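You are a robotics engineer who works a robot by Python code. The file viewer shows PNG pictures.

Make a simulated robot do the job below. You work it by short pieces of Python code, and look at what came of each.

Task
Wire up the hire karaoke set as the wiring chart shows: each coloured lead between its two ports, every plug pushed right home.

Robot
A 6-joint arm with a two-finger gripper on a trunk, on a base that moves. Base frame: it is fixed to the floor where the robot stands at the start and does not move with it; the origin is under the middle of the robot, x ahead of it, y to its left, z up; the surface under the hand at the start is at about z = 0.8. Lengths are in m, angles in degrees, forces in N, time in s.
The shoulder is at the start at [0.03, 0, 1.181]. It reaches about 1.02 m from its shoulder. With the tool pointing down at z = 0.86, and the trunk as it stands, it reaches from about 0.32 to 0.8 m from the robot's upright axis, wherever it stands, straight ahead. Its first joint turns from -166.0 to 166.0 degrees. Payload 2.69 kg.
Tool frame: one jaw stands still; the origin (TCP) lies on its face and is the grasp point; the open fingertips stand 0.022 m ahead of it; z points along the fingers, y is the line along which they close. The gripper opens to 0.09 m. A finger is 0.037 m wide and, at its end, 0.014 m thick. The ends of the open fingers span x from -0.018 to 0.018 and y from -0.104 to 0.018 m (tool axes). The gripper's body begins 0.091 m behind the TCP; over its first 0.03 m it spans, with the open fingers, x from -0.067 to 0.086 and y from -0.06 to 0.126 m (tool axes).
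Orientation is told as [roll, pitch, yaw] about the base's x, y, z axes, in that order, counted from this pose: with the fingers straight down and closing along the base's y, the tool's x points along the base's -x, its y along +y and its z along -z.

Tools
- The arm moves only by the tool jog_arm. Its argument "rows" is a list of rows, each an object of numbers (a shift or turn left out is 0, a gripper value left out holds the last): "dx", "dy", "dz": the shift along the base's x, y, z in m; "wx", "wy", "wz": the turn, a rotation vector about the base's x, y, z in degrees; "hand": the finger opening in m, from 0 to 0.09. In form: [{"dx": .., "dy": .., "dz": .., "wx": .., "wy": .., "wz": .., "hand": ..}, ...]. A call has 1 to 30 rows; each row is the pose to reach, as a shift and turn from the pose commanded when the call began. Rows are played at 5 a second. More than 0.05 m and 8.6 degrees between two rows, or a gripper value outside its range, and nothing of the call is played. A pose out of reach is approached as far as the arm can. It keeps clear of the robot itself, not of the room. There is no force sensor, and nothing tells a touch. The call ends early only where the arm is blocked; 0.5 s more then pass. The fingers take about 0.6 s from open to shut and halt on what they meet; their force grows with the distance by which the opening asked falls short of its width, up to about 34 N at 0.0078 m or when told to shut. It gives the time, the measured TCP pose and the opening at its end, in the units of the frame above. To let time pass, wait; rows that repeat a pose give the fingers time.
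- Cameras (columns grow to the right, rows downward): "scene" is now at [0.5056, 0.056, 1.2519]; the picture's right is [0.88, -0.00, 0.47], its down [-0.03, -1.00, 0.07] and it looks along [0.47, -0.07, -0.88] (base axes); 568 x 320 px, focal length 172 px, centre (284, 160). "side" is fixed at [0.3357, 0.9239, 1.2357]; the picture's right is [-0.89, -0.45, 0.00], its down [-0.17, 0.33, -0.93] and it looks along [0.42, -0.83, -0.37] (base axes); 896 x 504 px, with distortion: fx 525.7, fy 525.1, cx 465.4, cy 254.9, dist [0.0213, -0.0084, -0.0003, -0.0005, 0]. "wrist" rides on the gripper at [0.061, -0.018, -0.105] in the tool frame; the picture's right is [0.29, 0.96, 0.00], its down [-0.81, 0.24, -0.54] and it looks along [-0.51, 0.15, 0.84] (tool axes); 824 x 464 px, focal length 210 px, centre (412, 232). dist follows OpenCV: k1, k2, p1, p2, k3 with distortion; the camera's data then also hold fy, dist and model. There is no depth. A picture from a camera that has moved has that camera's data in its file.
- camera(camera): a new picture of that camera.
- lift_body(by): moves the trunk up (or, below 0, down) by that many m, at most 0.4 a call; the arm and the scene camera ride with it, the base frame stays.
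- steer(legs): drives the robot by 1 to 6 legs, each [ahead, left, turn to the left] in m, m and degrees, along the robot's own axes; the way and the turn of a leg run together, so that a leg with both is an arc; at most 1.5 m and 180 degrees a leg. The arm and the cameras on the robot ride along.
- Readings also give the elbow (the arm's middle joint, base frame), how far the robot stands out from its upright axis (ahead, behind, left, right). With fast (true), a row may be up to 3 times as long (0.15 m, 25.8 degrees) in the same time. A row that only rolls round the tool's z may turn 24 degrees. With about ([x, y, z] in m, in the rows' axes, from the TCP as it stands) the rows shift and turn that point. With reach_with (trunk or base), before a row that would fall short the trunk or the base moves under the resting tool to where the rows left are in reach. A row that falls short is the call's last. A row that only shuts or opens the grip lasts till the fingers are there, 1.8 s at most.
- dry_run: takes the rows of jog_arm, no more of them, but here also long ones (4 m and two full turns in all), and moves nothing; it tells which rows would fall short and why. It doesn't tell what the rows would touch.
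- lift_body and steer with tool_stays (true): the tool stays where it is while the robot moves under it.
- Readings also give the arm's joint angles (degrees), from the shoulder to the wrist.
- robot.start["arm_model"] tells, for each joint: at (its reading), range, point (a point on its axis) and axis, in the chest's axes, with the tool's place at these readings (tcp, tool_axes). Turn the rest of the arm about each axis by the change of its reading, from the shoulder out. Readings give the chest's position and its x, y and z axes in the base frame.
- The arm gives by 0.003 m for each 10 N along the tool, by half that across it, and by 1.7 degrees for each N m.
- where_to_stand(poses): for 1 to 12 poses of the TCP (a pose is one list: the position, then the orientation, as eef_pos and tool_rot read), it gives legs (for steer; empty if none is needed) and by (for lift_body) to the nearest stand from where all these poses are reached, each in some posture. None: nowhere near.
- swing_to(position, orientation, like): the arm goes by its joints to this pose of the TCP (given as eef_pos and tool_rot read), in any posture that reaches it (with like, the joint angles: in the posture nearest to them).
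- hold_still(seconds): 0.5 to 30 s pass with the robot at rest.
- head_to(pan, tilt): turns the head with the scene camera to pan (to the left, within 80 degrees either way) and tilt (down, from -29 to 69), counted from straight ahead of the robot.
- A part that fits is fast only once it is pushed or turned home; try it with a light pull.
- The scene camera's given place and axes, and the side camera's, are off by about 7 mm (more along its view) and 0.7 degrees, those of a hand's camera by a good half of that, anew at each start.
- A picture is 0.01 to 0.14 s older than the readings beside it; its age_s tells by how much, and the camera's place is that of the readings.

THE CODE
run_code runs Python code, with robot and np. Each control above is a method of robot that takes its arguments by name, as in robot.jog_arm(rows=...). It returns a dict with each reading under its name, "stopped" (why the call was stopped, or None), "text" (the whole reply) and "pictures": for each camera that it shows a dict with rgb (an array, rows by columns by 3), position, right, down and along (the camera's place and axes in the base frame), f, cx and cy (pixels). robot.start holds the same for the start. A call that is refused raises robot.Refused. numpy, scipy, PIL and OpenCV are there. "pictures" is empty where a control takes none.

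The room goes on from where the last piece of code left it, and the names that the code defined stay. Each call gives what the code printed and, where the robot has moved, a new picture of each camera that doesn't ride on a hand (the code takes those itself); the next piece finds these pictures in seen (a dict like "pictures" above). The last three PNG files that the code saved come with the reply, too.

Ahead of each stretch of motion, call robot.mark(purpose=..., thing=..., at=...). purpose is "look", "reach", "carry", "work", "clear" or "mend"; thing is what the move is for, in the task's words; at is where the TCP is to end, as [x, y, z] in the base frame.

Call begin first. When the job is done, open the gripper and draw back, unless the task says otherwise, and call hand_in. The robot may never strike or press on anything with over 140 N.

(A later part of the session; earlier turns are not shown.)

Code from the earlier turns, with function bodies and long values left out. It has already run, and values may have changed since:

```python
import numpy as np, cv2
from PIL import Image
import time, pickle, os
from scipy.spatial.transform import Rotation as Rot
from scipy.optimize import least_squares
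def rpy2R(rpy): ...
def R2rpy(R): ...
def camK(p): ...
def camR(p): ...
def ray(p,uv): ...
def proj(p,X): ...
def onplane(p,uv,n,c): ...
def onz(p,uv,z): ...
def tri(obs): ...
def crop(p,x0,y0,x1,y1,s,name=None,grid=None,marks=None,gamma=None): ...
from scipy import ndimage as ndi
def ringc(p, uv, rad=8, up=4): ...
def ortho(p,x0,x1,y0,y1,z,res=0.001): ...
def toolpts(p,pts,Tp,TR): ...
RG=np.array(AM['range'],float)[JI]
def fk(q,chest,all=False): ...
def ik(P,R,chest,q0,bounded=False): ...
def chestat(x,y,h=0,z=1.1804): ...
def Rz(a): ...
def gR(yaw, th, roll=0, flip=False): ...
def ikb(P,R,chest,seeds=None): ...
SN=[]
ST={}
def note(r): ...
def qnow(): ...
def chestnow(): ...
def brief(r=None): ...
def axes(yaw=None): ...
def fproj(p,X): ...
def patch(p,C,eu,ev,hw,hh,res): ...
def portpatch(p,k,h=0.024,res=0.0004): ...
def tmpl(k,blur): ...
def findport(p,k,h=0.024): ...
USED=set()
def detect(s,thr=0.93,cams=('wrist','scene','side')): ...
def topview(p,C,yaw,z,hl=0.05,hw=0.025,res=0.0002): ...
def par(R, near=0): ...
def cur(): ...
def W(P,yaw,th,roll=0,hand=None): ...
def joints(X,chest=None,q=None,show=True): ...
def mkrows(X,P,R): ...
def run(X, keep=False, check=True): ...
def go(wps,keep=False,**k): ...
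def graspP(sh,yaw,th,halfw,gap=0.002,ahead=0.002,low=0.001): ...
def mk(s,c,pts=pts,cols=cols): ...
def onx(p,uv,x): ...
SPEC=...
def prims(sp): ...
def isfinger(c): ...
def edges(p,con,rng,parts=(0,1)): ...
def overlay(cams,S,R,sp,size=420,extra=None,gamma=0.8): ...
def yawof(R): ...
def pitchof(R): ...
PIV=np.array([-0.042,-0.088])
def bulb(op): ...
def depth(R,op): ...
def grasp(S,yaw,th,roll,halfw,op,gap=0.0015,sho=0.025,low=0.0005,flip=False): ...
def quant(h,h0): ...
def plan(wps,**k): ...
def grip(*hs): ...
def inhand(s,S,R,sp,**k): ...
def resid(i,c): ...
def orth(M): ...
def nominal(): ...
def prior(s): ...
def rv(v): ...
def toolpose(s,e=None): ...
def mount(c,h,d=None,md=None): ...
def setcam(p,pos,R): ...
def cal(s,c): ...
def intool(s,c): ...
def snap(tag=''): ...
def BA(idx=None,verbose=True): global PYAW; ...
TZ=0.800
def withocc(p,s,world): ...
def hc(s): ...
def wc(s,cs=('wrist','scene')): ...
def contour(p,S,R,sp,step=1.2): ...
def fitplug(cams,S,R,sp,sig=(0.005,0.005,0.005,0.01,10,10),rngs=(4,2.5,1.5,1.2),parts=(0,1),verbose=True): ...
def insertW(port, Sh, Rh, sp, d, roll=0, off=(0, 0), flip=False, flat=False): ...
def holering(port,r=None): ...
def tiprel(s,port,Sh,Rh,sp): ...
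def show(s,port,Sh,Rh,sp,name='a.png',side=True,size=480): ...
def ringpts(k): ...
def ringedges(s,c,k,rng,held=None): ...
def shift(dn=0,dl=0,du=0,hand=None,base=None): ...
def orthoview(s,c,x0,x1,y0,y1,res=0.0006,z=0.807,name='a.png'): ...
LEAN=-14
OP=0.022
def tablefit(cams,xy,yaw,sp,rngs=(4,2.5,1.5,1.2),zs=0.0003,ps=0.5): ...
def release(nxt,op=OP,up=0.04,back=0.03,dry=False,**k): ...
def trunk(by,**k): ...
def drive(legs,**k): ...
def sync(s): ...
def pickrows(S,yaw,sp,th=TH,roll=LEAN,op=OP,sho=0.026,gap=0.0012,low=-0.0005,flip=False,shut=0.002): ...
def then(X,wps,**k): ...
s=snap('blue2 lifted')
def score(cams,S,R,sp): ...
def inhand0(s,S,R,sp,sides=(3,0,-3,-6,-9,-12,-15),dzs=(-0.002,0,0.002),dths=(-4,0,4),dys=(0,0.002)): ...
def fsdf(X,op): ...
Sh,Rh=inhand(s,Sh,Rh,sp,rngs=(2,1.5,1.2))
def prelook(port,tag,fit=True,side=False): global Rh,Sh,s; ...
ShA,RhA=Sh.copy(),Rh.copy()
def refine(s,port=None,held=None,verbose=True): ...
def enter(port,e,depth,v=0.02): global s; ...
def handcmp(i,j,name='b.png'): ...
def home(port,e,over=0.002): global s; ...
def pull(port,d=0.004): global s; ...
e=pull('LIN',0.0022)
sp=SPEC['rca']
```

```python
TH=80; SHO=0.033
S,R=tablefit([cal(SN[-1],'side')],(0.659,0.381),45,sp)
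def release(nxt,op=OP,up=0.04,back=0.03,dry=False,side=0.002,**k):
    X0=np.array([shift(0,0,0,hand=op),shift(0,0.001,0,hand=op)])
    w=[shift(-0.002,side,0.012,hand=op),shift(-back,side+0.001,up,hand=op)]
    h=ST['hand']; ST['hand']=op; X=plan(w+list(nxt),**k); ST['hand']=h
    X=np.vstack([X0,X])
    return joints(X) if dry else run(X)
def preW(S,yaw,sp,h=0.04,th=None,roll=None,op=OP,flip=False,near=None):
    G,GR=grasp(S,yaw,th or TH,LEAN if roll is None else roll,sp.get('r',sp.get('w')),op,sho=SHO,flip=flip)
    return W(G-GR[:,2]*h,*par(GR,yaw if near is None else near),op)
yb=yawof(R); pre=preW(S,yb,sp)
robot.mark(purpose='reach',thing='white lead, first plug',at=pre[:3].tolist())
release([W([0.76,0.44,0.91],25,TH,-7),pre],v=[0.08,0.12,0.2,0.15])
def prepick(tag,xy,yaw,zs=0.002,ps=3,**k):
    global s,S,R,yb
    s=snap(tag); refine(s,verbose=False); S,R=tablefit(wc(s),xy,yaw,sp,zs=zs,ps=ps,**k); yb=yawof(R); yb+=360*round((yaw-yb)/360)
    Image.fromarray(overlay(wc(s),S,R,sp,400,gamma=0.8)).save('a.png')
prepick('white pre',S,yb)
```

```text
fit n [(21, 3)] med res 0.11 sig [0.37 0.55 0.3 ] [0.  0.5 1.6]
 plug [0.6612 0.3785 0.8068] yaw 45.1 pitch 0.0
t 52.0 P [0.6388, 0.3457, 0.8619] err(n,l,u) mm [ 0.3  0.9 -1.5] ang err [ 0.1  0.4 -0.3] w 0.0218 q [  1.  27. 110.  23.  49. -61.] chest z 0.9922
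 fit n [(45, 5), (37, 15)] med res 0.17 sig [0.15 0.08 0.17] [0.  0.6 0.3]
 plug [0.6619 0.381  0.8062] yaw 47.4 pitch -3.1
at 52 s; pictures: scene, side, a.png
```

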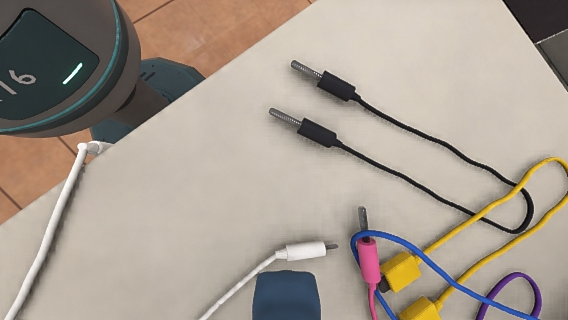

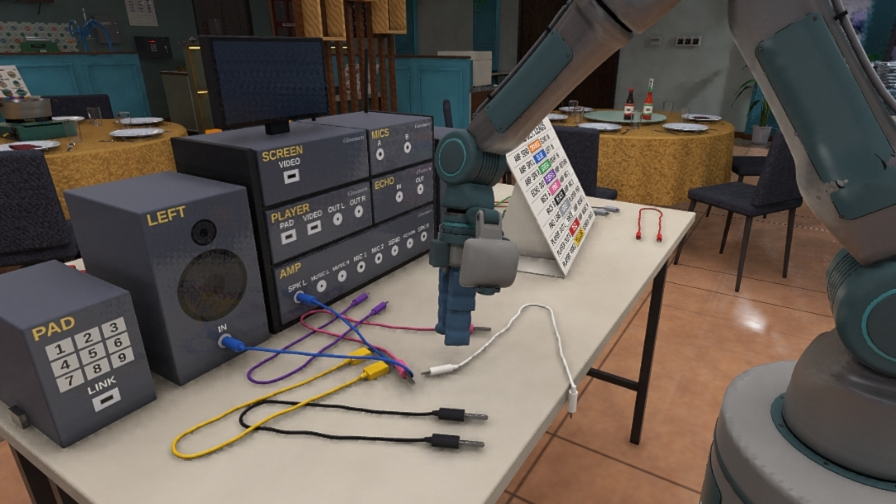

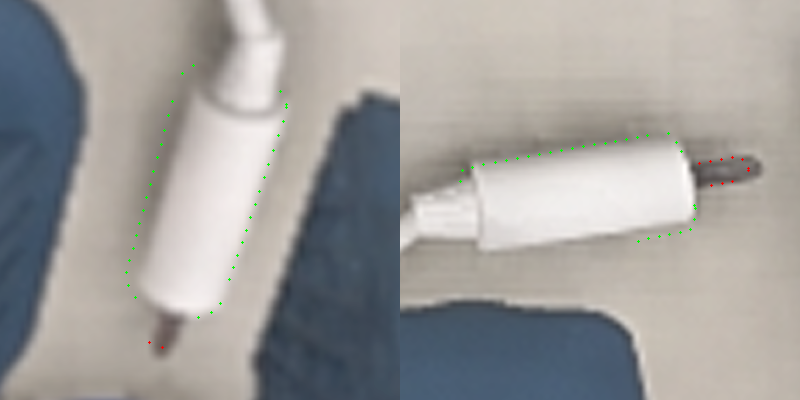

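```python
def fitdims(cams,S,R,sp,its=(3,2,1.5,1.2,1.2)):
    sp=dict(sp); rnd='r' in sp; ks=['L','r','Lp','rp'] if rnd else ['L','w','h','Lp','wp','hp']
    for rng in its:
        E=[edges(p,contour(p,S,R,sp)[0],rng) for p in cams]; E=[[np.array(z) for z in zip(*e)] if e else None for e in E]
        def f(x):
            d=dict(zip(ks,x[6:])); sc=np.array([[d['L'],d['r'],d['r']],[d['Lp'],d['rp'],d['rp']]] if rnd else [[d['L'],d['w'],d['h']],[d['Lp'],d['wp'],d['hp']]])
            Sn=S+x[:3]; Rn=R@rv(x[3:6]); r=[x[:3]/0.005,x[3:6]/np.array([0.001 if rnd else 0.1,0.1,0.1]),(x[6:]-1)/0.2]
            for p,e in zip(cams,E):
                if e is not None: r.append((((fproj(p,Sn+(e[1]*sc[e[0]])@Rn.T)-e[2])*e[3]).sum(1)-0.08)*e[4]/0.3)
            return np.concatenate(r)
        so=least_squares(f,np.r_[np.zeros(6),np.ones(len(ks))],loss='soft_l1',x_scale=np.r_[[1e-3]*3,[0.02]*3,[0.1]*len(ks)]); x=so.x
        S=S+x[:3]; R=R@rv(x[3:6])
        for k,v in zip(ks,x[6:]): sp[k]*=v
    print({k:round(v*1000,2) for k,v in sp.items()},S,'yaw %.1f pitch %.1f'%(yawof(R),pitchof(R)),'res %.2f'%(np.median(abs(so.fun))*0.3)); return S,R,sp
ims=[]
cs=wc(SN[7],('scene',))+wc(SN[4],('wrist',))+wc(SN[3],('scene',))+[cal(SN[0],'side')]
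a,b,c=fitdims(cs,np.array([0.838,0.2455,0.806]),Rz(-85),dict(L=0.031,r=0.006,Lp=0.012,rp=0.0016)); ims.append(overlay(cs,a,b,c,330))
cs=wc(s)+[cal(s,'side')]
a,b,c=fitdims(cs,S,Rz(46),dict(L=0.031,r=0.006,Lp=0.013,rp=0.0016)); ims.append(np.pad(overlay(cs,a,b,c,330),((0,0),(0,330),(0,0))))
cs=wc(SN[4])+[cal(SN[4],'side')]
a,b,c=fitdims(cs,np.array([0.7096,0.1014,0.8073]),Rz(-53.5),SPEC['jack'])
cs=wc(SN[8],('scene',))+wc(SN[10],('scene',))+wc(SN[3],('scene',))+[cal(SN[0],'side')]
a,b,c=fitdims(cs,np.array([0.773,0.383,0.8055]),Rz(-104),SPEC['hdmi']); ims.append(overlay(cs,a,b,c,330))
Image.fromarray(np.vstack(ims)).save('a.png')
```

```text
{'L': np.float64(31.29), 'r': np.float64(5.87), 'Lp': np.float64(13.37), 'rp': np.float64(1.73)} [0.8398 0.2443 0.8058] yaw -82.3 pitch -3.3 res 0.07
{'L': np.float64(36.68), 'r': np.float64(5.74), 'Lp': np.float64(13.05), 'rp': np.float64(1.65)} [0.6616 0.3818 0.8069] yaw 46.1 pitch -0.6 res 0.17
{'L': np.float64(31.01), 'r': np.float64(7.28), 'Lp': np.float64(29.78), 'rp': np.float64(3.04)} [0.7096 0.1014 0.8073] yaw -53.5 pitch -0.3 res 0.09
{'L': np.float64(36.97), 'w': np.float64(9.35), 'h': np.float64(5.47), 'Lp': np.float64(8.24), 'wp': np.float64(6.99), 'hp': np.float64(2.23)} [0.7711 0.3802 0.8055] yaw -111.2 pitch -0.1 res 0.13
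at 52 s; pictures: a.png
```

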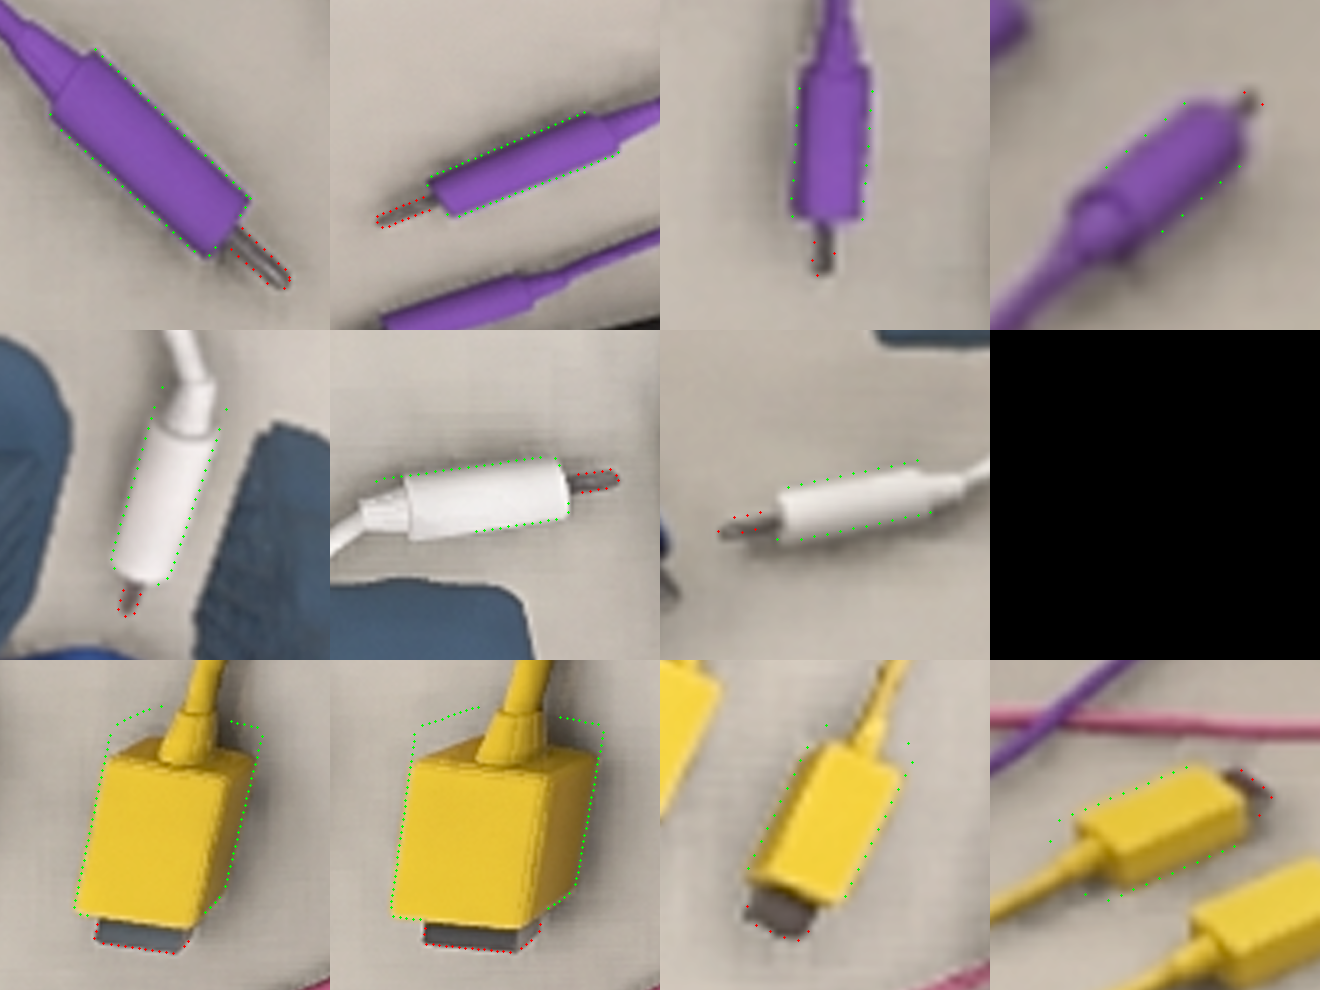

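```python
SPEC['rca']=dict(L=0.031,r=0.0059,Lp=0.0132,rp=0.0017); SPEC['jack']=dict(L=0.031,r=0.0073,Lp=0.0298,rp=0.00305); SPEC['hdmi']=dict(L=0.031,w=0.0093,h=0.0055,Lp=0.0087,wp=0.007,hp=0.0022)
sp=SPEC['rca']; SHO=0.0325
S,R=tablefit(wc(s),(0.6616,0.3818),46,sp,zs=0.002,ps=2,rngs=(2,1.5,1.2)); yb=yawof(R)
def pick(lift,tag,op=None,v=None,**k):
    global s,Sh,Rh,ShA,RhA
    sync(s); op=op or ST['hand']; th=k.pop('th',TH)
    X,Sh,Rh=pickrows(S,yb,sp,th=th,op=op,sho=k.pop('sho',SHO),shut=0.0,**k); g=X[-1]
    X=then(X,[W(g[:3]+[0,0,0.02],*g[3:6])]+list(lift),v=[0.08]+[v or 0.15]*len(lift))
    run(X); s=snap(tag); detect(s)
    Sh,Rh=inhand0(s,Sh,Rh,sp); ShA,RhA=Sh.copy(),Rh.copy(); show(s,None,Sh,Rh,sp,side=False,size=400)
robot.mark(purpose='mend',thing='white lead: take its plug and draw the hanging end back onto the table',at=[0.6,0.32,0.9])
pick([W([0.60,0.31,0.90],35,TH,0)],'white lifted')
```

```text
fit n [(56, 10), (51, 19)] med res 0.12 sig [0.12 0.05 0.12] [0.  0.4 0.2]
 plug [0.6615 0.3817 0.807 ] yaw 46.3 pitch -1.1
t 56.7 P [0.6012, 0.3106, 0.9015] err(n,l,u) mm [1.1 0.7 1.5] ang err [-0.1 -0.  -0.2] w 0.0001 q [ -0.  13. 123.  10.  36. -42.] chest z 0.9926
 scores [9.1, 6.4, 0.7]
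 fit n [(5, 2), (10, 14)] med res 0.22 sig [0.17 0.14 0.17] [0.  1.3 1. ]
 in hand S [-28.1  -1.3  17.4] theta 77.2 side 0.3 tip [-41.   -1.3  20.3]
at 57 s; pictures: scene, side, a.png
```

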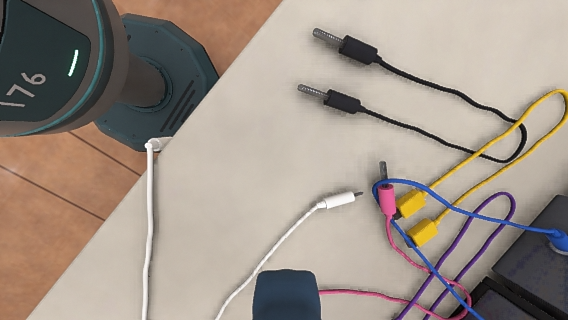

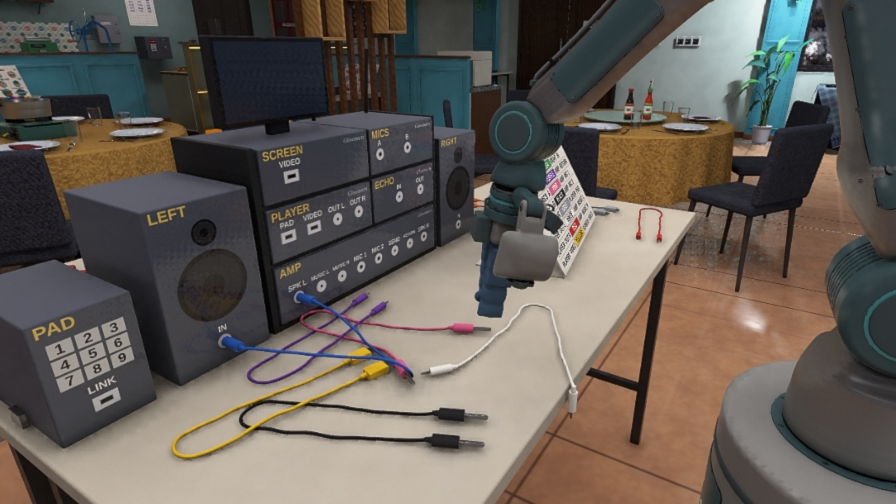

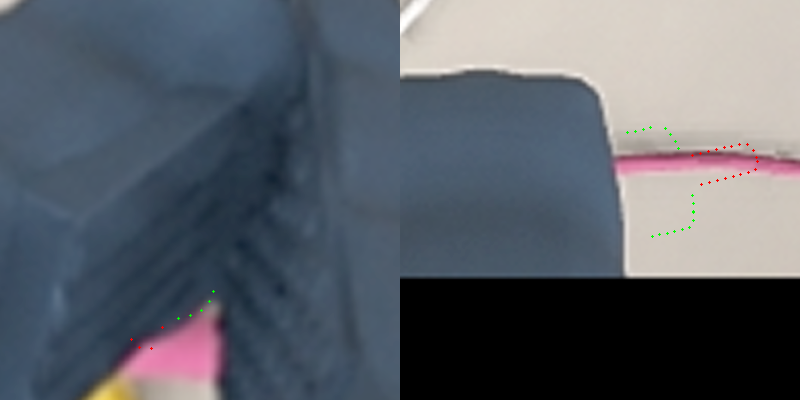

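```python
S_old=S.copy(); s=SN[-1]; refine(s,verbose=False)
S,R=tablefit(wc(s,('scene',))+[cal(s,'side')],S,yb,sp,zs=0.002,ps=2); yb=yawof(R)
a,l,u=axes(yb); print('moved (along,left)',(S-S_old)@a*1000,(S-S_old)@l*1000); n,l,u=axes()
def wedge(th,roll,sho,r,low=0,pen=0.0005):
    R=gR(0,th,roll); fx=max(-(R@np.array([x,0.001,0.022]))[2] for x in(-0.018,0.018))
    P=np.array([0,0,fx+low]); y=R[:,1]; S=np.array([sho-0.031,0,r]); m=((S-P)@y-(-r+pen))/y[1]; P[1]+=m
    q=R.T@(S-P)
    for op in np.arange(0.02,-0.0001,-0.0001):
        b=bulb(op); d=np.hypot(q[1]-b[0],q[2]-b[1])
        if d<r+0.0107+0.0012-pen: break
    hb=min((P+R@np.array([x,b[0],b[1]]))[2] for x in(-0.0128,0.0128))-0.0107
    return 'th %d roll %d sho %.1f: rear'%(th,roll,sho*1000),(q*1000).round(1),'op %.1f wedge %.0f bulb over table %.1f'%(op*1000,np.degrees(np.arctan2(q[2]-b[1],q[1]-b[0])),hb*1000)
for a in [(80,-14,0.0257,0.0073),(76,-14,0.026,0.0073),(80,-14,0.0325,0.0059),(78,-14,0.026,0.0059),(78,-22,0.026,0.0059),(78,-26,0.026,0.0059),(78,-30,0.026,0.0059),(90,-24,0.026,0.0059),(78,-20,0.026,0.0073)]: print(*wedge(*a))
```

```text
fit n [(50, 13), (32, 12)] med res 0.22 sig [0.24 0.2  0.27] [0.  0.9 0.6]
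 plug [0.6619 0.3819 0.8058] yaw 47.2 pitch -0.9
moved (along,left) 0.4390121608334249 -0.11957808103403843
th 80 roll -14 sho 25.7: rear [ 7.9 -6.8 14.2] op 10.4 wedge 39 bulb over table 3.4
th 76 roll -14 sho 26.0: rear [ 8.8 -6.8 14.5] op 9.9 wedge 41 bulb over table 3.7
th 80 roll -14 sho 32.5: rear [ 1.5 -5.4 17.1] op 0.0 wedge 69 bulb over table 8.1
th 78 roll -14 sho 26.0: rear [ 8.5 -5.4 16.2] op 0.0 wedge 67 bulb over table 8.2
th 78 roll -22 sho 26.0: rear [ 8.3 -5.4 14.9] op 3.9 wedge 54 bulb over table 3.2
th 78 roll -26 sho 26.0: rear [ 8.1 -5.4 14.2] op 5.4 wedge 48 bulb over table 0.6
th 78 roll -30 sho 26.0: rear [ 8.  -5.4 13.4] op 6.7 wedge 43 bulb over table -2.1
th 90 roll -24 sho 26.0: rear [ 5.  -5.4 12.7] op 7.6 wedge 39 bulb over table -0.4
th 78 roll -20 sho 26.0: rear [ 7.9 -6.8 13.3] op 11.2 wedge 35 bulb over table 0.2
at 57 s; pictures: none, as the robot has not moved
```

```python
GP={'rca':dict(th=79.5,roll=-27,op=0.0100,sho=0.028,shut=0.001),'jack':dict(th=79.5,roll=-20,op=0.0165,sho=0.0285,shut=0.004)}
def graspW(S,yaw,sp,g,flip=False,near=None):
    th,roll,op=g['th'],g['roll'],g['op']; hw=sp.get('r',sp.get('w')); R=gR(yaw+180,180-th,-(-roll)) if flip else gR(yaw,th,roll)
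    if flip: R=gR(yaw,th,-roll)@np.diag([-1.,-1,1])
    a,l,u=axes(yaw); fx=max(-(R@np.array([x,0.001,0.022]))[2] for x in(-0.018,0.018)); mv=depth(R,op)[1]; y=R[:,1]
    sup=hw if 'r' in sp else sp['w']*abs(y@l)+sp['h']*abs(y@u)
    def at(z,gap):
        P=np.array([S[0],S[1],z])-a*g['sho']; Sx=np.array([S[0],S[1],S[2] if S[2]>TZ+0.0085 else TZ+sp.get('r',sp.get('h'))]); return P+l*(((Sx-P)@y+gap+sup)/(l@y))
    pr=par(R,yaw+(180 if flip else 0) if near is None else near)
    A=at(TZ+max(fx,mv)-0.0003,0.0015); G=at(TZ+fx-0.0012,0.0006)
    return W(A,*pr,op),W(G,*pr,op),R
def preW(S,yaw,sp,g,h=0.035,**k):
    A,G,R=graspW(S,yaw,sp,g,**k); A[:3]-=R[:,2]*h; return A
def grab(g,flip=False):
    global Sh,Rh
    sync(s); A,G,R_=graspW(S,yb,sp,g,flip=flip,near=ST['yaw']); A0=A.copy(); A0[:3]-=R_[:,2]*0.018
    X=plan([A0,A],v=[0.08,0.04],w=25,ta=0.3); rows=[A.copy()]
    for f in(0.5,1,1,1,1):
        q=A*(1-f)+G*f; q[6]=g['shut']; rows.append(q)
    r=run(np.vstack([X,rows]),keep=True)
    Sh=R_.T@(S-G[:3])+[0,0.001,-0.001]; Rh=R_.T@Rz(yb); return r
g=GP['rca']; pre=preW(S,yb,sp,g); print(pre)
robot.mark(purpose='mend',thing='white lead: grip its plug again after the miss',at=graspW(S,yb,sp,g)[1][:3].tolist())
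go([pre],v=0.12)
prepick('white pre2',S,yb,ps=2)
```

```text
[  0.6507   0.3454   0.8548  47.1722  79.5    -27.       0.01  ]
t 58.2 P [0.648, 0.3453, 0.8542] err(n,l,u) mm [-2.7 -0.4 -0.6] ang err [ 0.2 -0.4  0.2] w 0.0098 q [  5.  34. 102.  28.  62. -67.] chest z 0.9928
 fit n [(13, 0), (40, 21)] med res 0.11 sig [0.14 0.08 0.24] [0.  1.  0.3]
 plug [0.6643 0.3826 0.8046] yaw 47.3 pitch 1.2
at 58 s; pictures: scene, side, a.png
```

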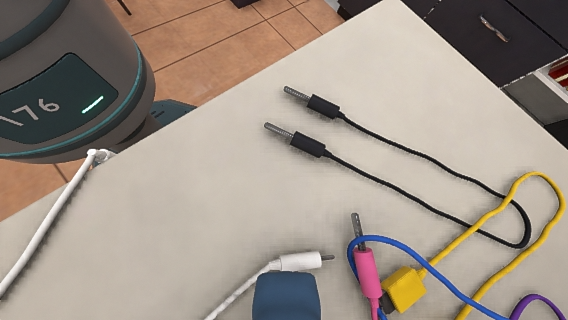

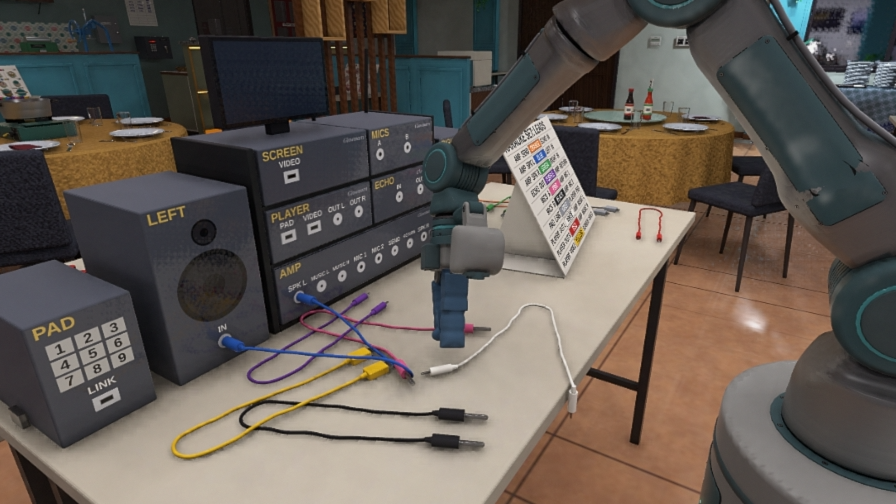

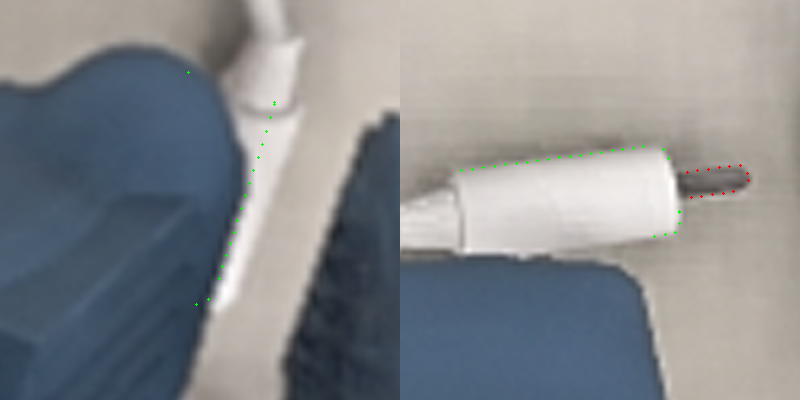

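```python
S,R=tablefit(wc(s,('scene',))+[cal(s,'side')],(0.6617,0.3818),47,sp,zs=0.0003,ps=0.7,rngs=(2.5,1.5,1.2)); yb=yawof(R)
print(toolpose(s)[0])
im0=overlay(wc(s),S,R,sp,380,gamma=0.8)
grab(g)
s=snap('white closed'); Sh,Rh=inhand0(s,Sh,Rh,sp); P_,R_=toolpose(s); print(P_+R_@Sh)
Image.fromarray(np.hstack([im0,overlay(hc(s),Sh,Rh,sp,380)])).save('a.png')
```

```text
fit n [(41, 20), (32, 9)] med res 0.19 sig [0.13 0.08 0.21] [0.  0.6 0.2]
 plug [0.6638 0.3825 0.8055] yaw 47.0 pitch -0.2
[0.648  0.3455 0.8544]
t 60.4 P [0.6449, 0.3621, 0.8221] err(n,l,u) mm [0.  0.2 1.6] ang err [0.  0.3 0.3] w 0.0 q [  3.  37. 104.  30.  58. -67.] chest z 0.9928
 scores [16.6, 13.3, 13.3]
 fit n [(0, 0), (16, 32)] med res 0.12 sig [0.86 1.1  2.29] [0.  1.4 0.9]
 in hand S [-24.4  -6.1  17.2] theta 80.3 side 0.3 tip [-37.4  -6.1  19.4]
[0.6633 0.3818 0.8077]
at 60 s; pictures: scene, side, a.png
```

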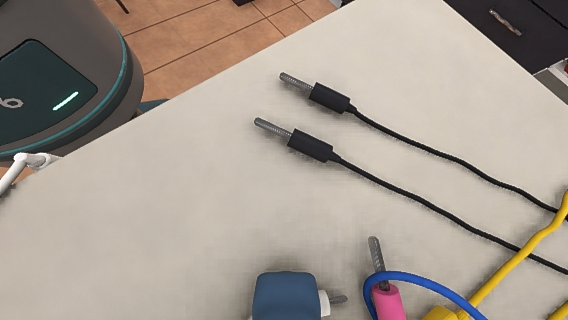

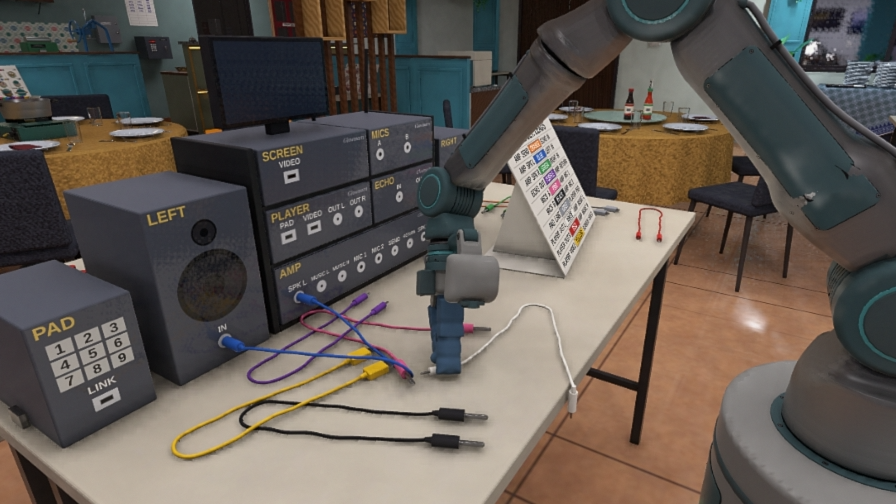

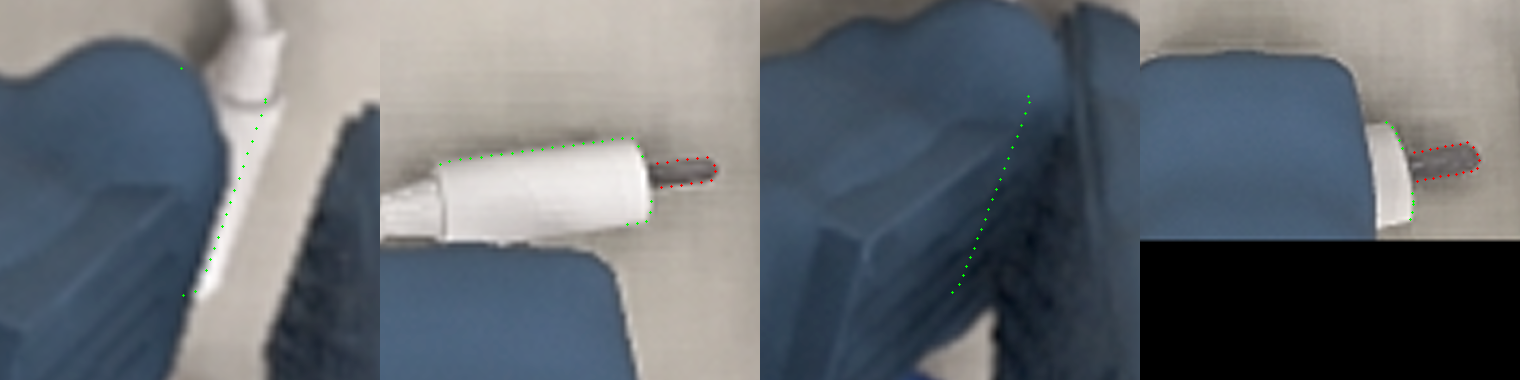

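```python
def where(s): 
    P,R=toolpose(s); print(' tool',P.round(4),'cmd',None if ST['cmd'] is None else ST['cmd'][0].round(4),'par',par(R).round(1),'w',s['r']['width'])
where(SN[-1])
im1=crop(SN[-1]['side'],415,345,475,385,10,gamma=0.7)
go([shift(0,0,0,hand=0.011),shift(0,0,-0.0025,hand=0.011)],v=0.005,ta=0.2,keep=True)
s=snap('white probe'); where(s)
Sh,Rh=inhand0(s,Sh,Rh,sp); P_,R_=toolpose(s); print(P_+R_@Sh)
Image.fromarray(overlay(hc(s),Sh,Rh,sp,500)).save('a.png')
Image.fromarray(np.hstack([im1,crop(s['side'],415,345,475,385,10,gamma=0.7)])).save('b.png')
```

```text
tool [0.6451 0.3618 0.8218] cmd [0.6448 0.3619 0.8205] par [ 47.1  79.8 -26.8] w 0.0
t 61.8 P [0.6474, 0.3597, 0.8239] err(n,l,u) mm [ 2.8 -1.9  5.9] ang err [-0.2 -0.   0.2] w 0.0092 q [  3.  37. 103.  30.  58. -68.] chest z 0.9918
 tool [0.647  0.3597 0.8233] cmd [0.6448 0.3619 0.818 ] par [ 46.9  79.5 -26.8] w 0.0092
 scores [8.6, 8.0, 6.3]
 fit n [(29, 0), (8, 15)] med res 0.09 sig [0.11 0.09 0.12] [0.  0.7 0.6]
 in hand S [-25.  -13.7  15.6] theta 84.7 side -13.2 tip [-37.8 -16.7  16.8]
[0.6711 0.3747 0.8075]
at 62 s; pictures: scene, side, a.png, b.png
```

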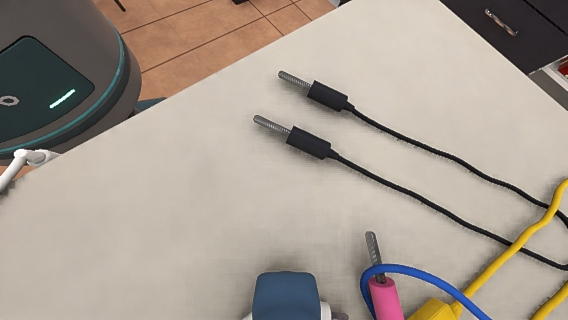

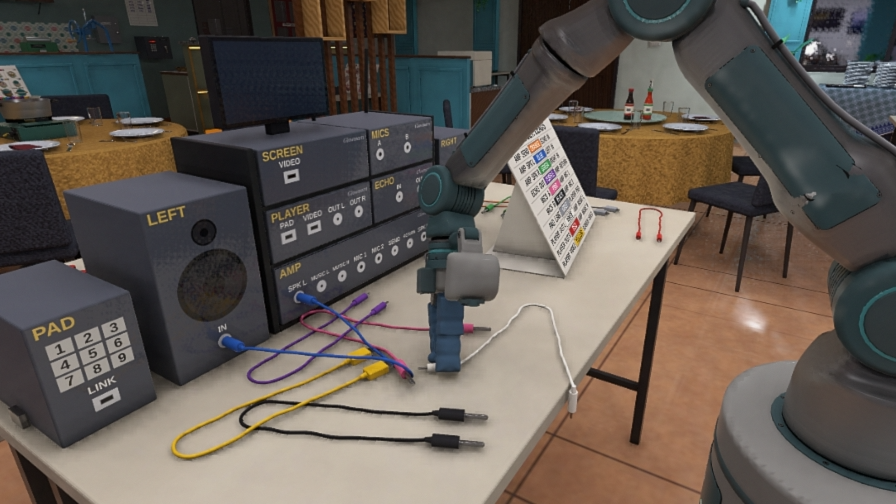

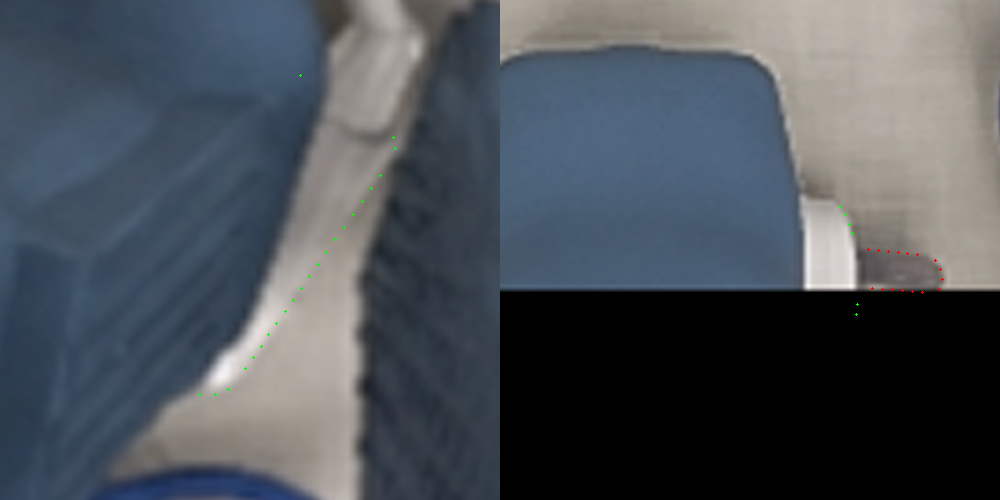

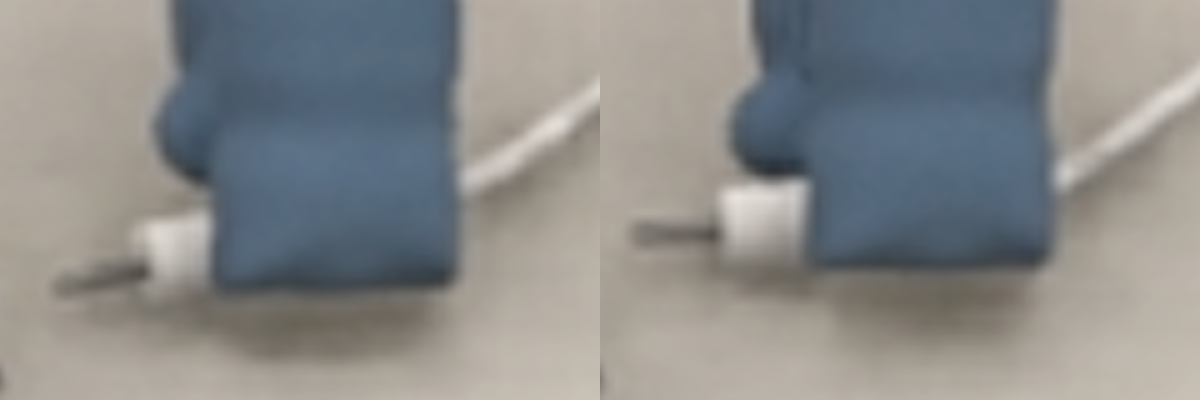

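```python
S=P_+R_@Sh; S[2]=TZ+sp['r']; yb=yawof(R_@Rh); print(S,yb)
g=dict(th=80,roll=-29,op=0.0095,sho=0.027,shut=0.0045)
pre=preW(S,yb,sp,g,h=0.03); pre[6]=0.02
c=cur()[0]; c[:3]+=[0,0,0.006]-R_[:,2]*0.012
go([c,pre],v=0.06,w=25,ta=0.3)
prepick('white pre3',S,yb,ps=2)
```

```text
[0.6711 0.3747 0.8059] 32.81994607122909
t 63.6 P [0.6544, 0.3438, 0.8503] err(n,l,u) mm [1.7 0.2 0.2] ang err [ 0.  -0.2  0.1] w 0.02 q [  6.  33. 105.  35.  58. -60.] chest z 0.9927
 fit n [(62, 10), (37, 23)] med res 0.11 sig [0.17 0.04 0.11] [0.  0.4 0.1]
 plug [0.6702 0.3746 0.808 ] yaw 33.1 pitch -0.4
at 64 s; pictures: scene, side, a.png
```

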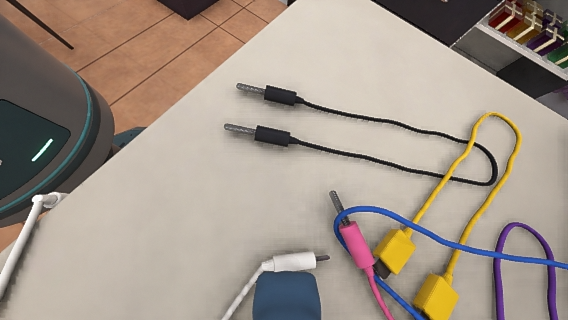

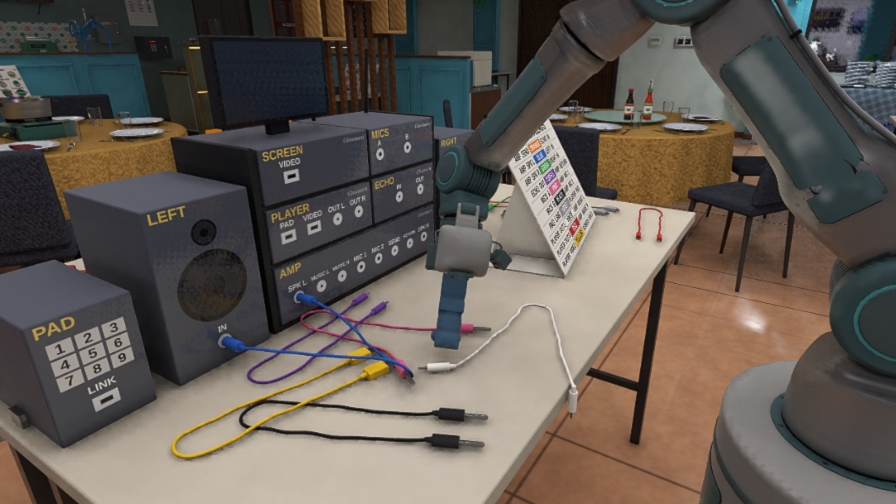

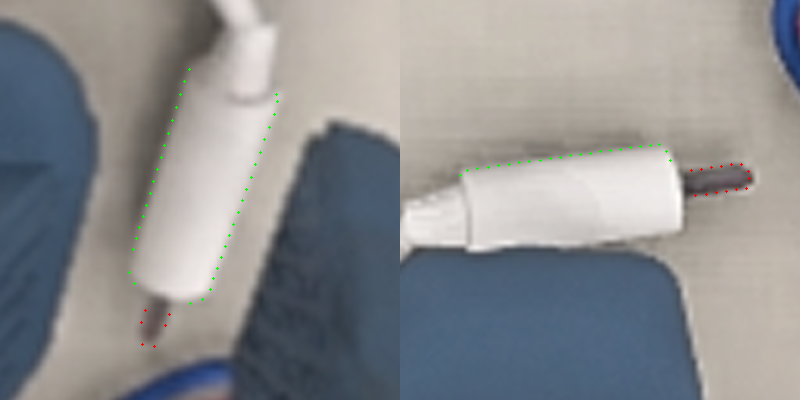

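```python
U0=set(USED)
for i in range(8,len(SN)):
    USED.clear(); USED.update(['SPKL'] if i>=8 else []); 
    if i>=15: USED.add('LIN')
    detect(SN[i],0.94); print(i,SN[i]['tag'],[o[0][0]+o[1] for o in SN[i]['obs']])
USED.clear(); USED.update(U0)
t0=time.time(); BA(); print(time.time()-t0)
for i in (4,13,19,21,24):
    ss=SN[i]
    if i==4: tablefit(wc(ss),(0.7096,0.1014),-53.5,SPEC['jack'],zs=0.003,ps=2,rngs=(2,1.5,1.2))
    if i==13: tablefit(wc(ss),(0.6585,0.0573),-52,SPEC['jack'],zs=0.003,ps=2,rngs=(2,1.5,1.2))
    if i==19: tablefit(wc(ss),(0.6615,0.3817),46.3,sp,zs=0.003,ps=2,rngs=(2,1.5,1.2))
S,R=tablefit(wc(s),S,yb,sp,zs=0.003,ps=2,rngs=(2,1.5,1.2))
```

```text
8 blue SPKL pre ['wMIC1', 'wMIC2', 'wLIN', 'wLINK', 'sLIN']
9 blue SPKL in5 ['wMUSR', 'wMIC1', 'wMIC2', 'wLIN', 'wLINK', 'sLIN']
10 blue SPKL home ['wMUSR', 'wMIC1', 'wMIC2', 'wLIN', 'sLIN']
11 blue SPKL pull ['wMUSR', 'wMIC1', 'wMIC2', 'wLIN', 'sLIN']
12 blue2 high ['wMUSL', 'wMUSR', 'wMIC1', 'wMIC2', 'wSEND', 'wPVID', 'wOUTL', 'wOUTR', 'wEIN', 'wMA', 'wRIN', 'sSEND', 'sRET', 'sSPKR', 'sRIN']
13 blue2 pre ['wMUSL', 'wMUSR', 'wMIC1', 'wMIC2', 'wSEND', 'wOUTL', 'wOUTR', 'wEIN', 'wRIN', 'sRET', 'sSPKR']
14 blue2 lifted ['wMUSL', 'wMUSR', 'wMIC1', 'wOUTL', 'wOUTR', 'wRIN', 'sSEND', 'sRET', 'sSPKR', 'sRIN']
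15 blue2 LIN pre ['wMUSL', 'wLINK']
16 LIN in ['wLINK']
17 LIN home ['wLINK']
18 LIN pull ['wLINK']
19 LIN pull ['wLINK']
20 white pre ['wMUSL', 'wLINK']
21 white lifted ['wMIC1', 'wMIC2', 'wLINK']
22 white pre2 []
23 white closed []
24 white probe []
25 white pre3 ['wLINK']
wrist [-2.3 -0.6 -6.5] [-0.11 -0.33  0.17] +- [0.3 0.6 0.6] [0.03 0.03 0.03]
scene [-1.3  1.4 -6.3] [-0.91  0.15 -0.04] +- [0.6 0.6 0.9] [0.07 0.07 0.07]
side [ 0.  -5.8 -5.3] [-0.07  0.14 -0.19] +- [0.9 1.1 0.7] [0.04 0.05 0.05]
yaw -5.38 SPKL [0.933  0.3465 0.8488] [0.3166 0.3405 0.7779]
7wr7:0.19 7sc5:0.08 8wr4:0.06 8sc1:0.06 9wr5:0.06 9sc1:0.06 10wr4:0.06 10sc1:0.08 11wr4:0.10 11sc1:0.09 12wr11:0.08 12sc4:0.10 13wr9:0.10 13sc2:0.11 14wr6:0.04 14sc4:0.03 15wr2:0.01 16wr1:0.00 17wr1:0.01 18wr1:0.02 19wr1:0.01 20wr2:0.06 21wr3:0.02 25wr1:0.01
15 blue2 LIN pre [-0.06  0.1  -0.15] [ 0.03 -0.   -0.01]
16 LIN in [-0.05  0.02 -0.05] [-0.  0.  0.]
17 LIN home [-0.25  0.06 -0.19] [-0.01  0.    0.01]
18 LIN pull [ 0.34 -0.35 -0.15] [-0.01  0.   -0.02]
19 LIN pull [ 0.15 -0.2  -0.15] [-0.01  0.   -0.01]
20 white pre [-0.6  -0.55 -0.04] [0.01 0.01 0.02]
21 white lifted [-0.33 -0.03 -0.25] [0.   0.03 0.02]
25 white pre3 [-0.05  0.02 -0.09] [-0.01  0.01  0.01]
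3.9189038276672363
 fit n [(67, 35), (44, 42)] med res 0.09 sig [0.12 0.03 0.07] [0.  0.2 0.1]
 plug [0.7092 0.1017 0.8075] yaw -53.5 pitch -0.0
 fit n [(62, 30), (41, 49)] med res 0.10 sig [0.1  0.03 0.07] [0.  0.2 0.1]
 plug [0.659  0.0579 0.8081] yaw -52.0 pitch 0.0
 fit n [(0, 0), (0, 0)] med res -1.00 sig [6. 6. 3.] [ 0.  2. 12.]
 plug [0.6615 0.3817 0.8059] yaw 46.3 pitch 0.0
 fit n [(62, 11), (36, 23)] med res 0.09 sig [0.12 0.04 0.1 ] [0.  0.3 0.1]
 plug [0.6696 0.3747 0.8083] yaw 33.0 pitch -0.2
at 64 s; pictures: none, as the robot has not moved
```

```python
def graspW(S,yaw,sp,g,flip=False,near=None):
    th,roll,op=g['th'],g['roll'],g['op']; hw=sp.get('r',sp.get('w')); R=gR(yaw,th,-roll)@np.diag([-1.,-1,1]) if flip else gR(yaw,th,roll)
    a,l,u=axes(yaw); fx=max(-(R@np.array([x,0.001,0.022]))[2] for x in(-0.018,0.018)); mv=depth(R,op)[1]; y=R[:,1]
    sup=hw if 'r' in sp else sp['w']*abs(y@l)+sp['h']*abs(y@u)
    def at(z,gap):
        P=np.array([S[0],S[1],z])-a*g['sho']; return P+l*(((S-P)@y+gap+sup)/(l@y))
    pr=par(R,yaw+(180 if flip else 0) if near is None else near)
    A=at(TZ+max(fx,mv)-0.0003,0.0012); G=at(TZ+fx-g.get('press',0.0012),0.0003)
    return W(A,*pr,op),W(G,*pr,op),R
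def grab(g,flip=False,hold=4):
    global Sh,Rh
    sync(s); A,G,R_=graspW(S,yb,sp,g,flip=flip,near=ST['yaw']); A0=A.copy(); A0[:3]-=R_[:,2]*0.018
    X=plan([A0,A],v=[0.06,0.035],w=25,ta=0.3); X[:,6]=g['op']; rows=[]
    for f in(0.6,): rows.append(A*(1-f)+G*f)
    for i in range(hold):
        q=G.copy(); q[6]=g['shut']; rows.append(q)
    r=run(np.vstack([X,rows]),keep=True)
    Sh=R_.T@(S-np.array(r['eef_pos'])); Sh[1]=-sp.get('r',sp.get('w'))-0.0005; Rh=R_.T@Rz(yb); return r
yb=yawof(R); g['press']=0.003
grab(g)
s=snap('white closed3'); where(s); Sh,Rh=inhand0(s,Sh,Rh,sp); P_,R_=toolpose(s); print(P_+R_@Sh)
Image.fromarray(overlay(hc(s),Sh,Rh,sp,450)).save('a.png')
```

```text
t 65.7 P [0.6464, 0.3598, 0.8216] err(n,l,u) mm [ 0.4 -1.5  3.4] ang err [-0.1 -0.1 -0.1] w 0.0023 q [  5.  35. 107.  37.  54. -62.] chest z 0.9936
 tool [0.6459 0.3607 0.8215] cmd [0.6461 0.3613 0.8182] par [ 32.9  79.9 -29.1] w 0.0023
 scores [22.0, 21.7, 20.2]
 fit n [(10, 3), (18, 30)] med res 0.12 sig [0.08 0.07 0.15] [0.  0.5 0.3]
 in hand S [-25.4  -5.9  17.2] theta 81.2 side -0.5 tip [-38.5  -6.1  19.3]
[0.6689 0.3767 0.8077]
at 66 s; pictures: scene, side, a.png
```

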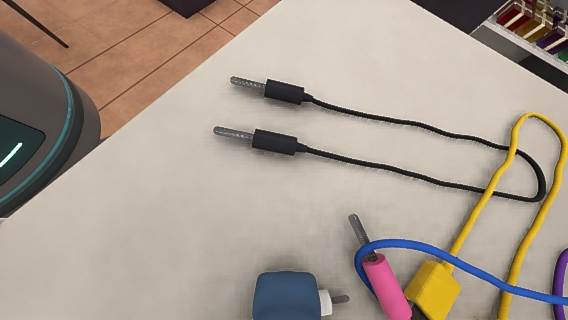

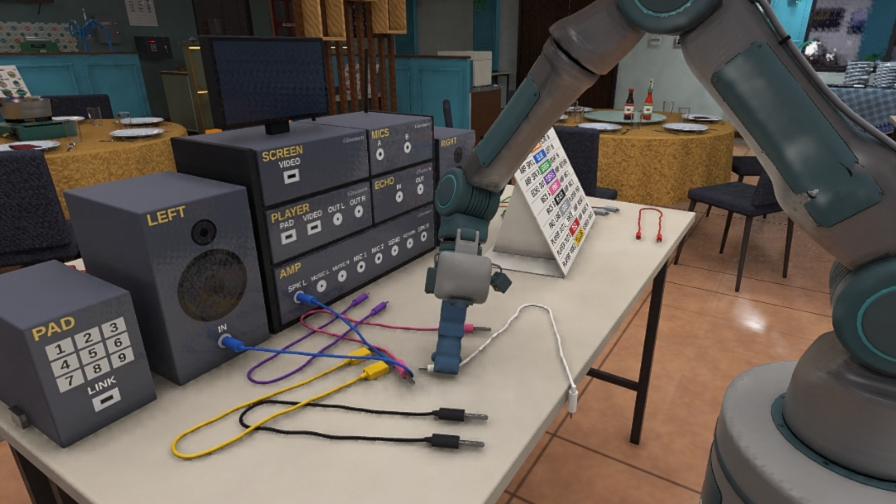

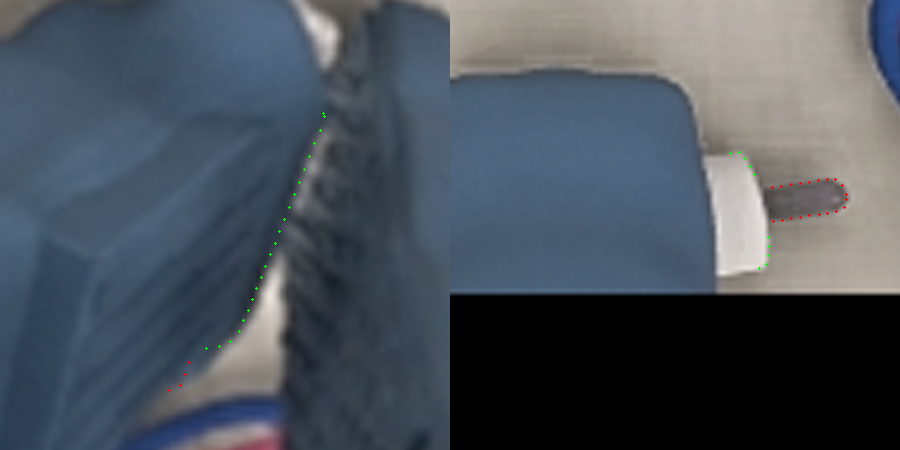

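```python
def corners(op):
    L=0.1025; ph=np.arcsin((-op-PIV[0])/L); ci=PIV+L*np.array([np.sin(ph),np.cos(ph)]); ph-=np.radians(9.7); co=PIV+0.1018*np.array([np.sin(ph),np.cos(ph)]); return ci,co
def depth(R,op):
    ci,co=corners(op); fx=max(-(R@np.array([x,y,0.022]))[2] for x in(-0.018,0.018) for y in(0,0.01))
    return fx,max(-(R@np.array([x,c[0],c[1]]))[2] for x in(-0.018,0.018) for c in(ci,co))
def graspW(S,yaw,sp,g,flip=False,near=None):
    th,roll,op=g['th'],g['roll'],g['op']; hw=sp.get('r',sp.get('w')); R=gR(yaw,th,-roll)@np.diag([-1.,-1,1]) if flip else gR(yaw,th,roll)
    a,l,u=axes(yaw); fx,mv=depth(R,op); y=R[:,1]
    sup=hw if 'r' in sp else sp['w']*abs(y@l)+sp['h']*abs(y@u)
    def at(z,gap):
        P=np.array([S[0],S[1],z])-a*g['sho']; return P+l*(((S-P)@y+gap+sup)/(l@y))
    pr=par(R,yaw+(180 if flip else 0) if near is None else near)
    A=at(TZ+max(fx,mv)+0.0003,g.get('gap',0.0015)); G=at(TZ+fx-g.get('press',0.0005),0.0005)
    return W(A,*pr,op),W(G,*pr,op),R
def appdir(R,yaw):
    a,l,u=axes(yaw); y=R[:,1]; d=u-y*(u@y); return d/np.linalg.norm(d)
def preW(S,yaw,sp,g,h=0.035,**k):
    A,G,R=graspW(S,yaw,sp,g,**k); A[:3]+=appdir(R,yaw)*h; return A
def grab(g,flip=False,hold=3):
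    global Sh,Rh
    sync(s); A,G,R_=graspW(S,yb,sp,g,flip=flip,near=ST['yaw']); A0=A.copy(); A0[:3]+=appdir(R_,yb)*0.016
    X=plan([A0,A],v=[0.07,0.04],w=25,ta=0.3); X[:,6]=g['op']; rows=[A*0.4+G*0.6]
    for i in range(hold):
        q=G.copy(); q[6]=g['shut']; rows.append(q)
    r=run(np.vstack([X,rows]),keep=True)
    Sh=R_.T@(S-np.array(r['eef_pos'])); Sh[1]=-sp.get('r',sp.get('w')); Rh=R_.T@Rz(yb); return r
def iks(w,chest=None):
    chest=chest or chestnow(); out=[]; R=gR(*w[3:6]); q0=qnow()
    wc_=w[:3]-R[:,2]*0.238-chest[0]; j1=-np.degrees(np.arctan2(*(chest[1].T@wc_)[1::-1]))
    q,e=ik(w[:3],R,chest,np.array([j1,45,95,20,40,0.]))
    if e>0.5 or q[2]<2: q,e=ik(w[:3],R,chest,np.array([j1,45,95,-20,-40,0.]))
    if e>0.5: return []
    for qq in (q,q+[0,0,0,180,-2*q[4],180]):
        qq=(qq+180)%360-180; qq,e=ik(w[:3],R,chest,qq)
        if (qq>RG[:,0]).all() and (qq<RG[:,1]).all() and e<0.5: out.append(qq)
    return out
def planj(wps,br,v=0.2,w=38,ta=0.5):
    # like plan(), but legs whose end has a branch sign (J6 +1/-1) turn the wrist joint by joint
    c,P0_,R0_=cur(); chest=chestnow(); q=ik(c[:3],R0_,chest,qnow())[0]; A=[c]; vs=np.broadcast_to(v,len(wps)); V=[]
    for t,b,vv in zip(wps,br,vs):
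        t=np.array(t,float); a=A[-1]
        if np.isnan(t[6]): t[6]=a[6]
        if not b:
            for f in np.linspace(0,1,13)[1:]:
                x=a*(1-f)+t*f; q=ik(x[:3],gR(*x[3:6]),chest,q)[0]; A.append(x); V.append(vv)
        else:
            qt=[z for z in iks(t,chest) if np.sign(z[4])==b][0]; qa=q.copy()
            for f in np.linspace(0,1,25)[1:]:
                x=a*(1-f)+t*f; qw=qa[3:]*(1-f)+qt[3:]*f
                so=least_squares(lambda z:(fk(np.r_[z,qw],chest)[0]-x[:3])*1000,q[:3],method='lm'); q=np.r_[so.x,qw]
                x[3:6]=par(fk(q,chest)[1],A[-1][3]); A.append(x); V.append(vv)
    A=np.array(A); T=[0]
    for a,b,vv in zip(A[:-1],A[1:],V):
        ang=np.degrees(Rot.from_matrix(gR(*a[3:6]).T@gR(*b[3:6])).magnitude()); T.append(T[-1]+max(np.linalg.norm(b[:3]-a[:3])/vv,ang/w,0.008))
    dt=0.01; k=max(int(ta/dt),1); ts=np.arange(-k,int(T[-1]/dt)+k+2)*dt
    X=ndi.uniform_filter1d(np.stack([np.interp(ts,T,A[:,j]) for j in range(7)],1),k,axis=0,mode='nearest')
    tot=T[-1]+ta; n_=int(np.ceil(tot/0.2-0.25)); tt=-ta/2+tot*np.arange(1,n_+1)/n_
    X=np.stack([np.interp(tt,ts,X[:,j]) for j in range(7)],1); X[-1]=A[-1]; X[:,6]=quant(X[:,6],ST['hand']); return X
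GF=dict(th=30,roll=-4,op=0.018,sho=0.0282,shut=0.002)
S=P_+R_@Sh; yb=yawof(R_@Rh); g=GF; pre=preW(S,yb,sp,g,h=0.04); pre[6]=0.026; print(pre,iks(pre),depth(gR(0,30,-4),0.018))
c=cur()[0]; c[:3]+=[0,0,0.004]-R_[:,2]*0.025; mid=pre.copy(); mid[2]+=0.015
X=planj([c,mid,pre],[0,-1,0],v=[0.07,0.12,0.08]); ok,Q=joints(X); print(Q[:,3:].round(0).T)
print(robot.dry_run(rows=mkrows(X,*cur()[1:]))['text'])
```

```text
[ 0.6433  0.3646  0.8667 31.8359 30.     -4.      0.026 ] [array([   6.2266,   25.5497,  142.2549,  134.0897,   51.1544, -165.3062]), array([  6.2176,  25.5438, 142.286 , -45.8858, -51.1757,  14.665 ])] (np.float64(0.02652368912254595), np.float64(0.024773643345446156))
rows 17 ok False qmin [ -8.  17. 106. -46. -51. -62.] qmax [  6.  36. 142.  37.  55.  15.] step [ 3.  3.  5. 39. 11. 38.] end [  6.  26. 142. -46. -51.  15.] err 0.0
[[ 37.  37.  36.  35.  32.  27.  21.  15.   8.   3. -35. -23. -30. -36. -43. -46. -46. -46.]
 [ 54.  54.  55.  55.  51.  45.  37.  29.  19.   9.  -2. -13. -24. -33. -42. -48. -51. -51.]
 [-62. -61. -61. -60. -57. -52. -47. -41. -35. -31.   8.  -5.   1.   7.  12.  15.  15.  15.]]
would fall short: row 11, 12, 13, 14, 15, 16, 17 (row 11: the arm can't take that pose from this posture; short by 0.005 m and 9.0 degrees; another posture of the arm reaches the last pose; with reach_with the robot looks for a place from which the rows are in reach)
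at 66 s; pictures: scene, side
```

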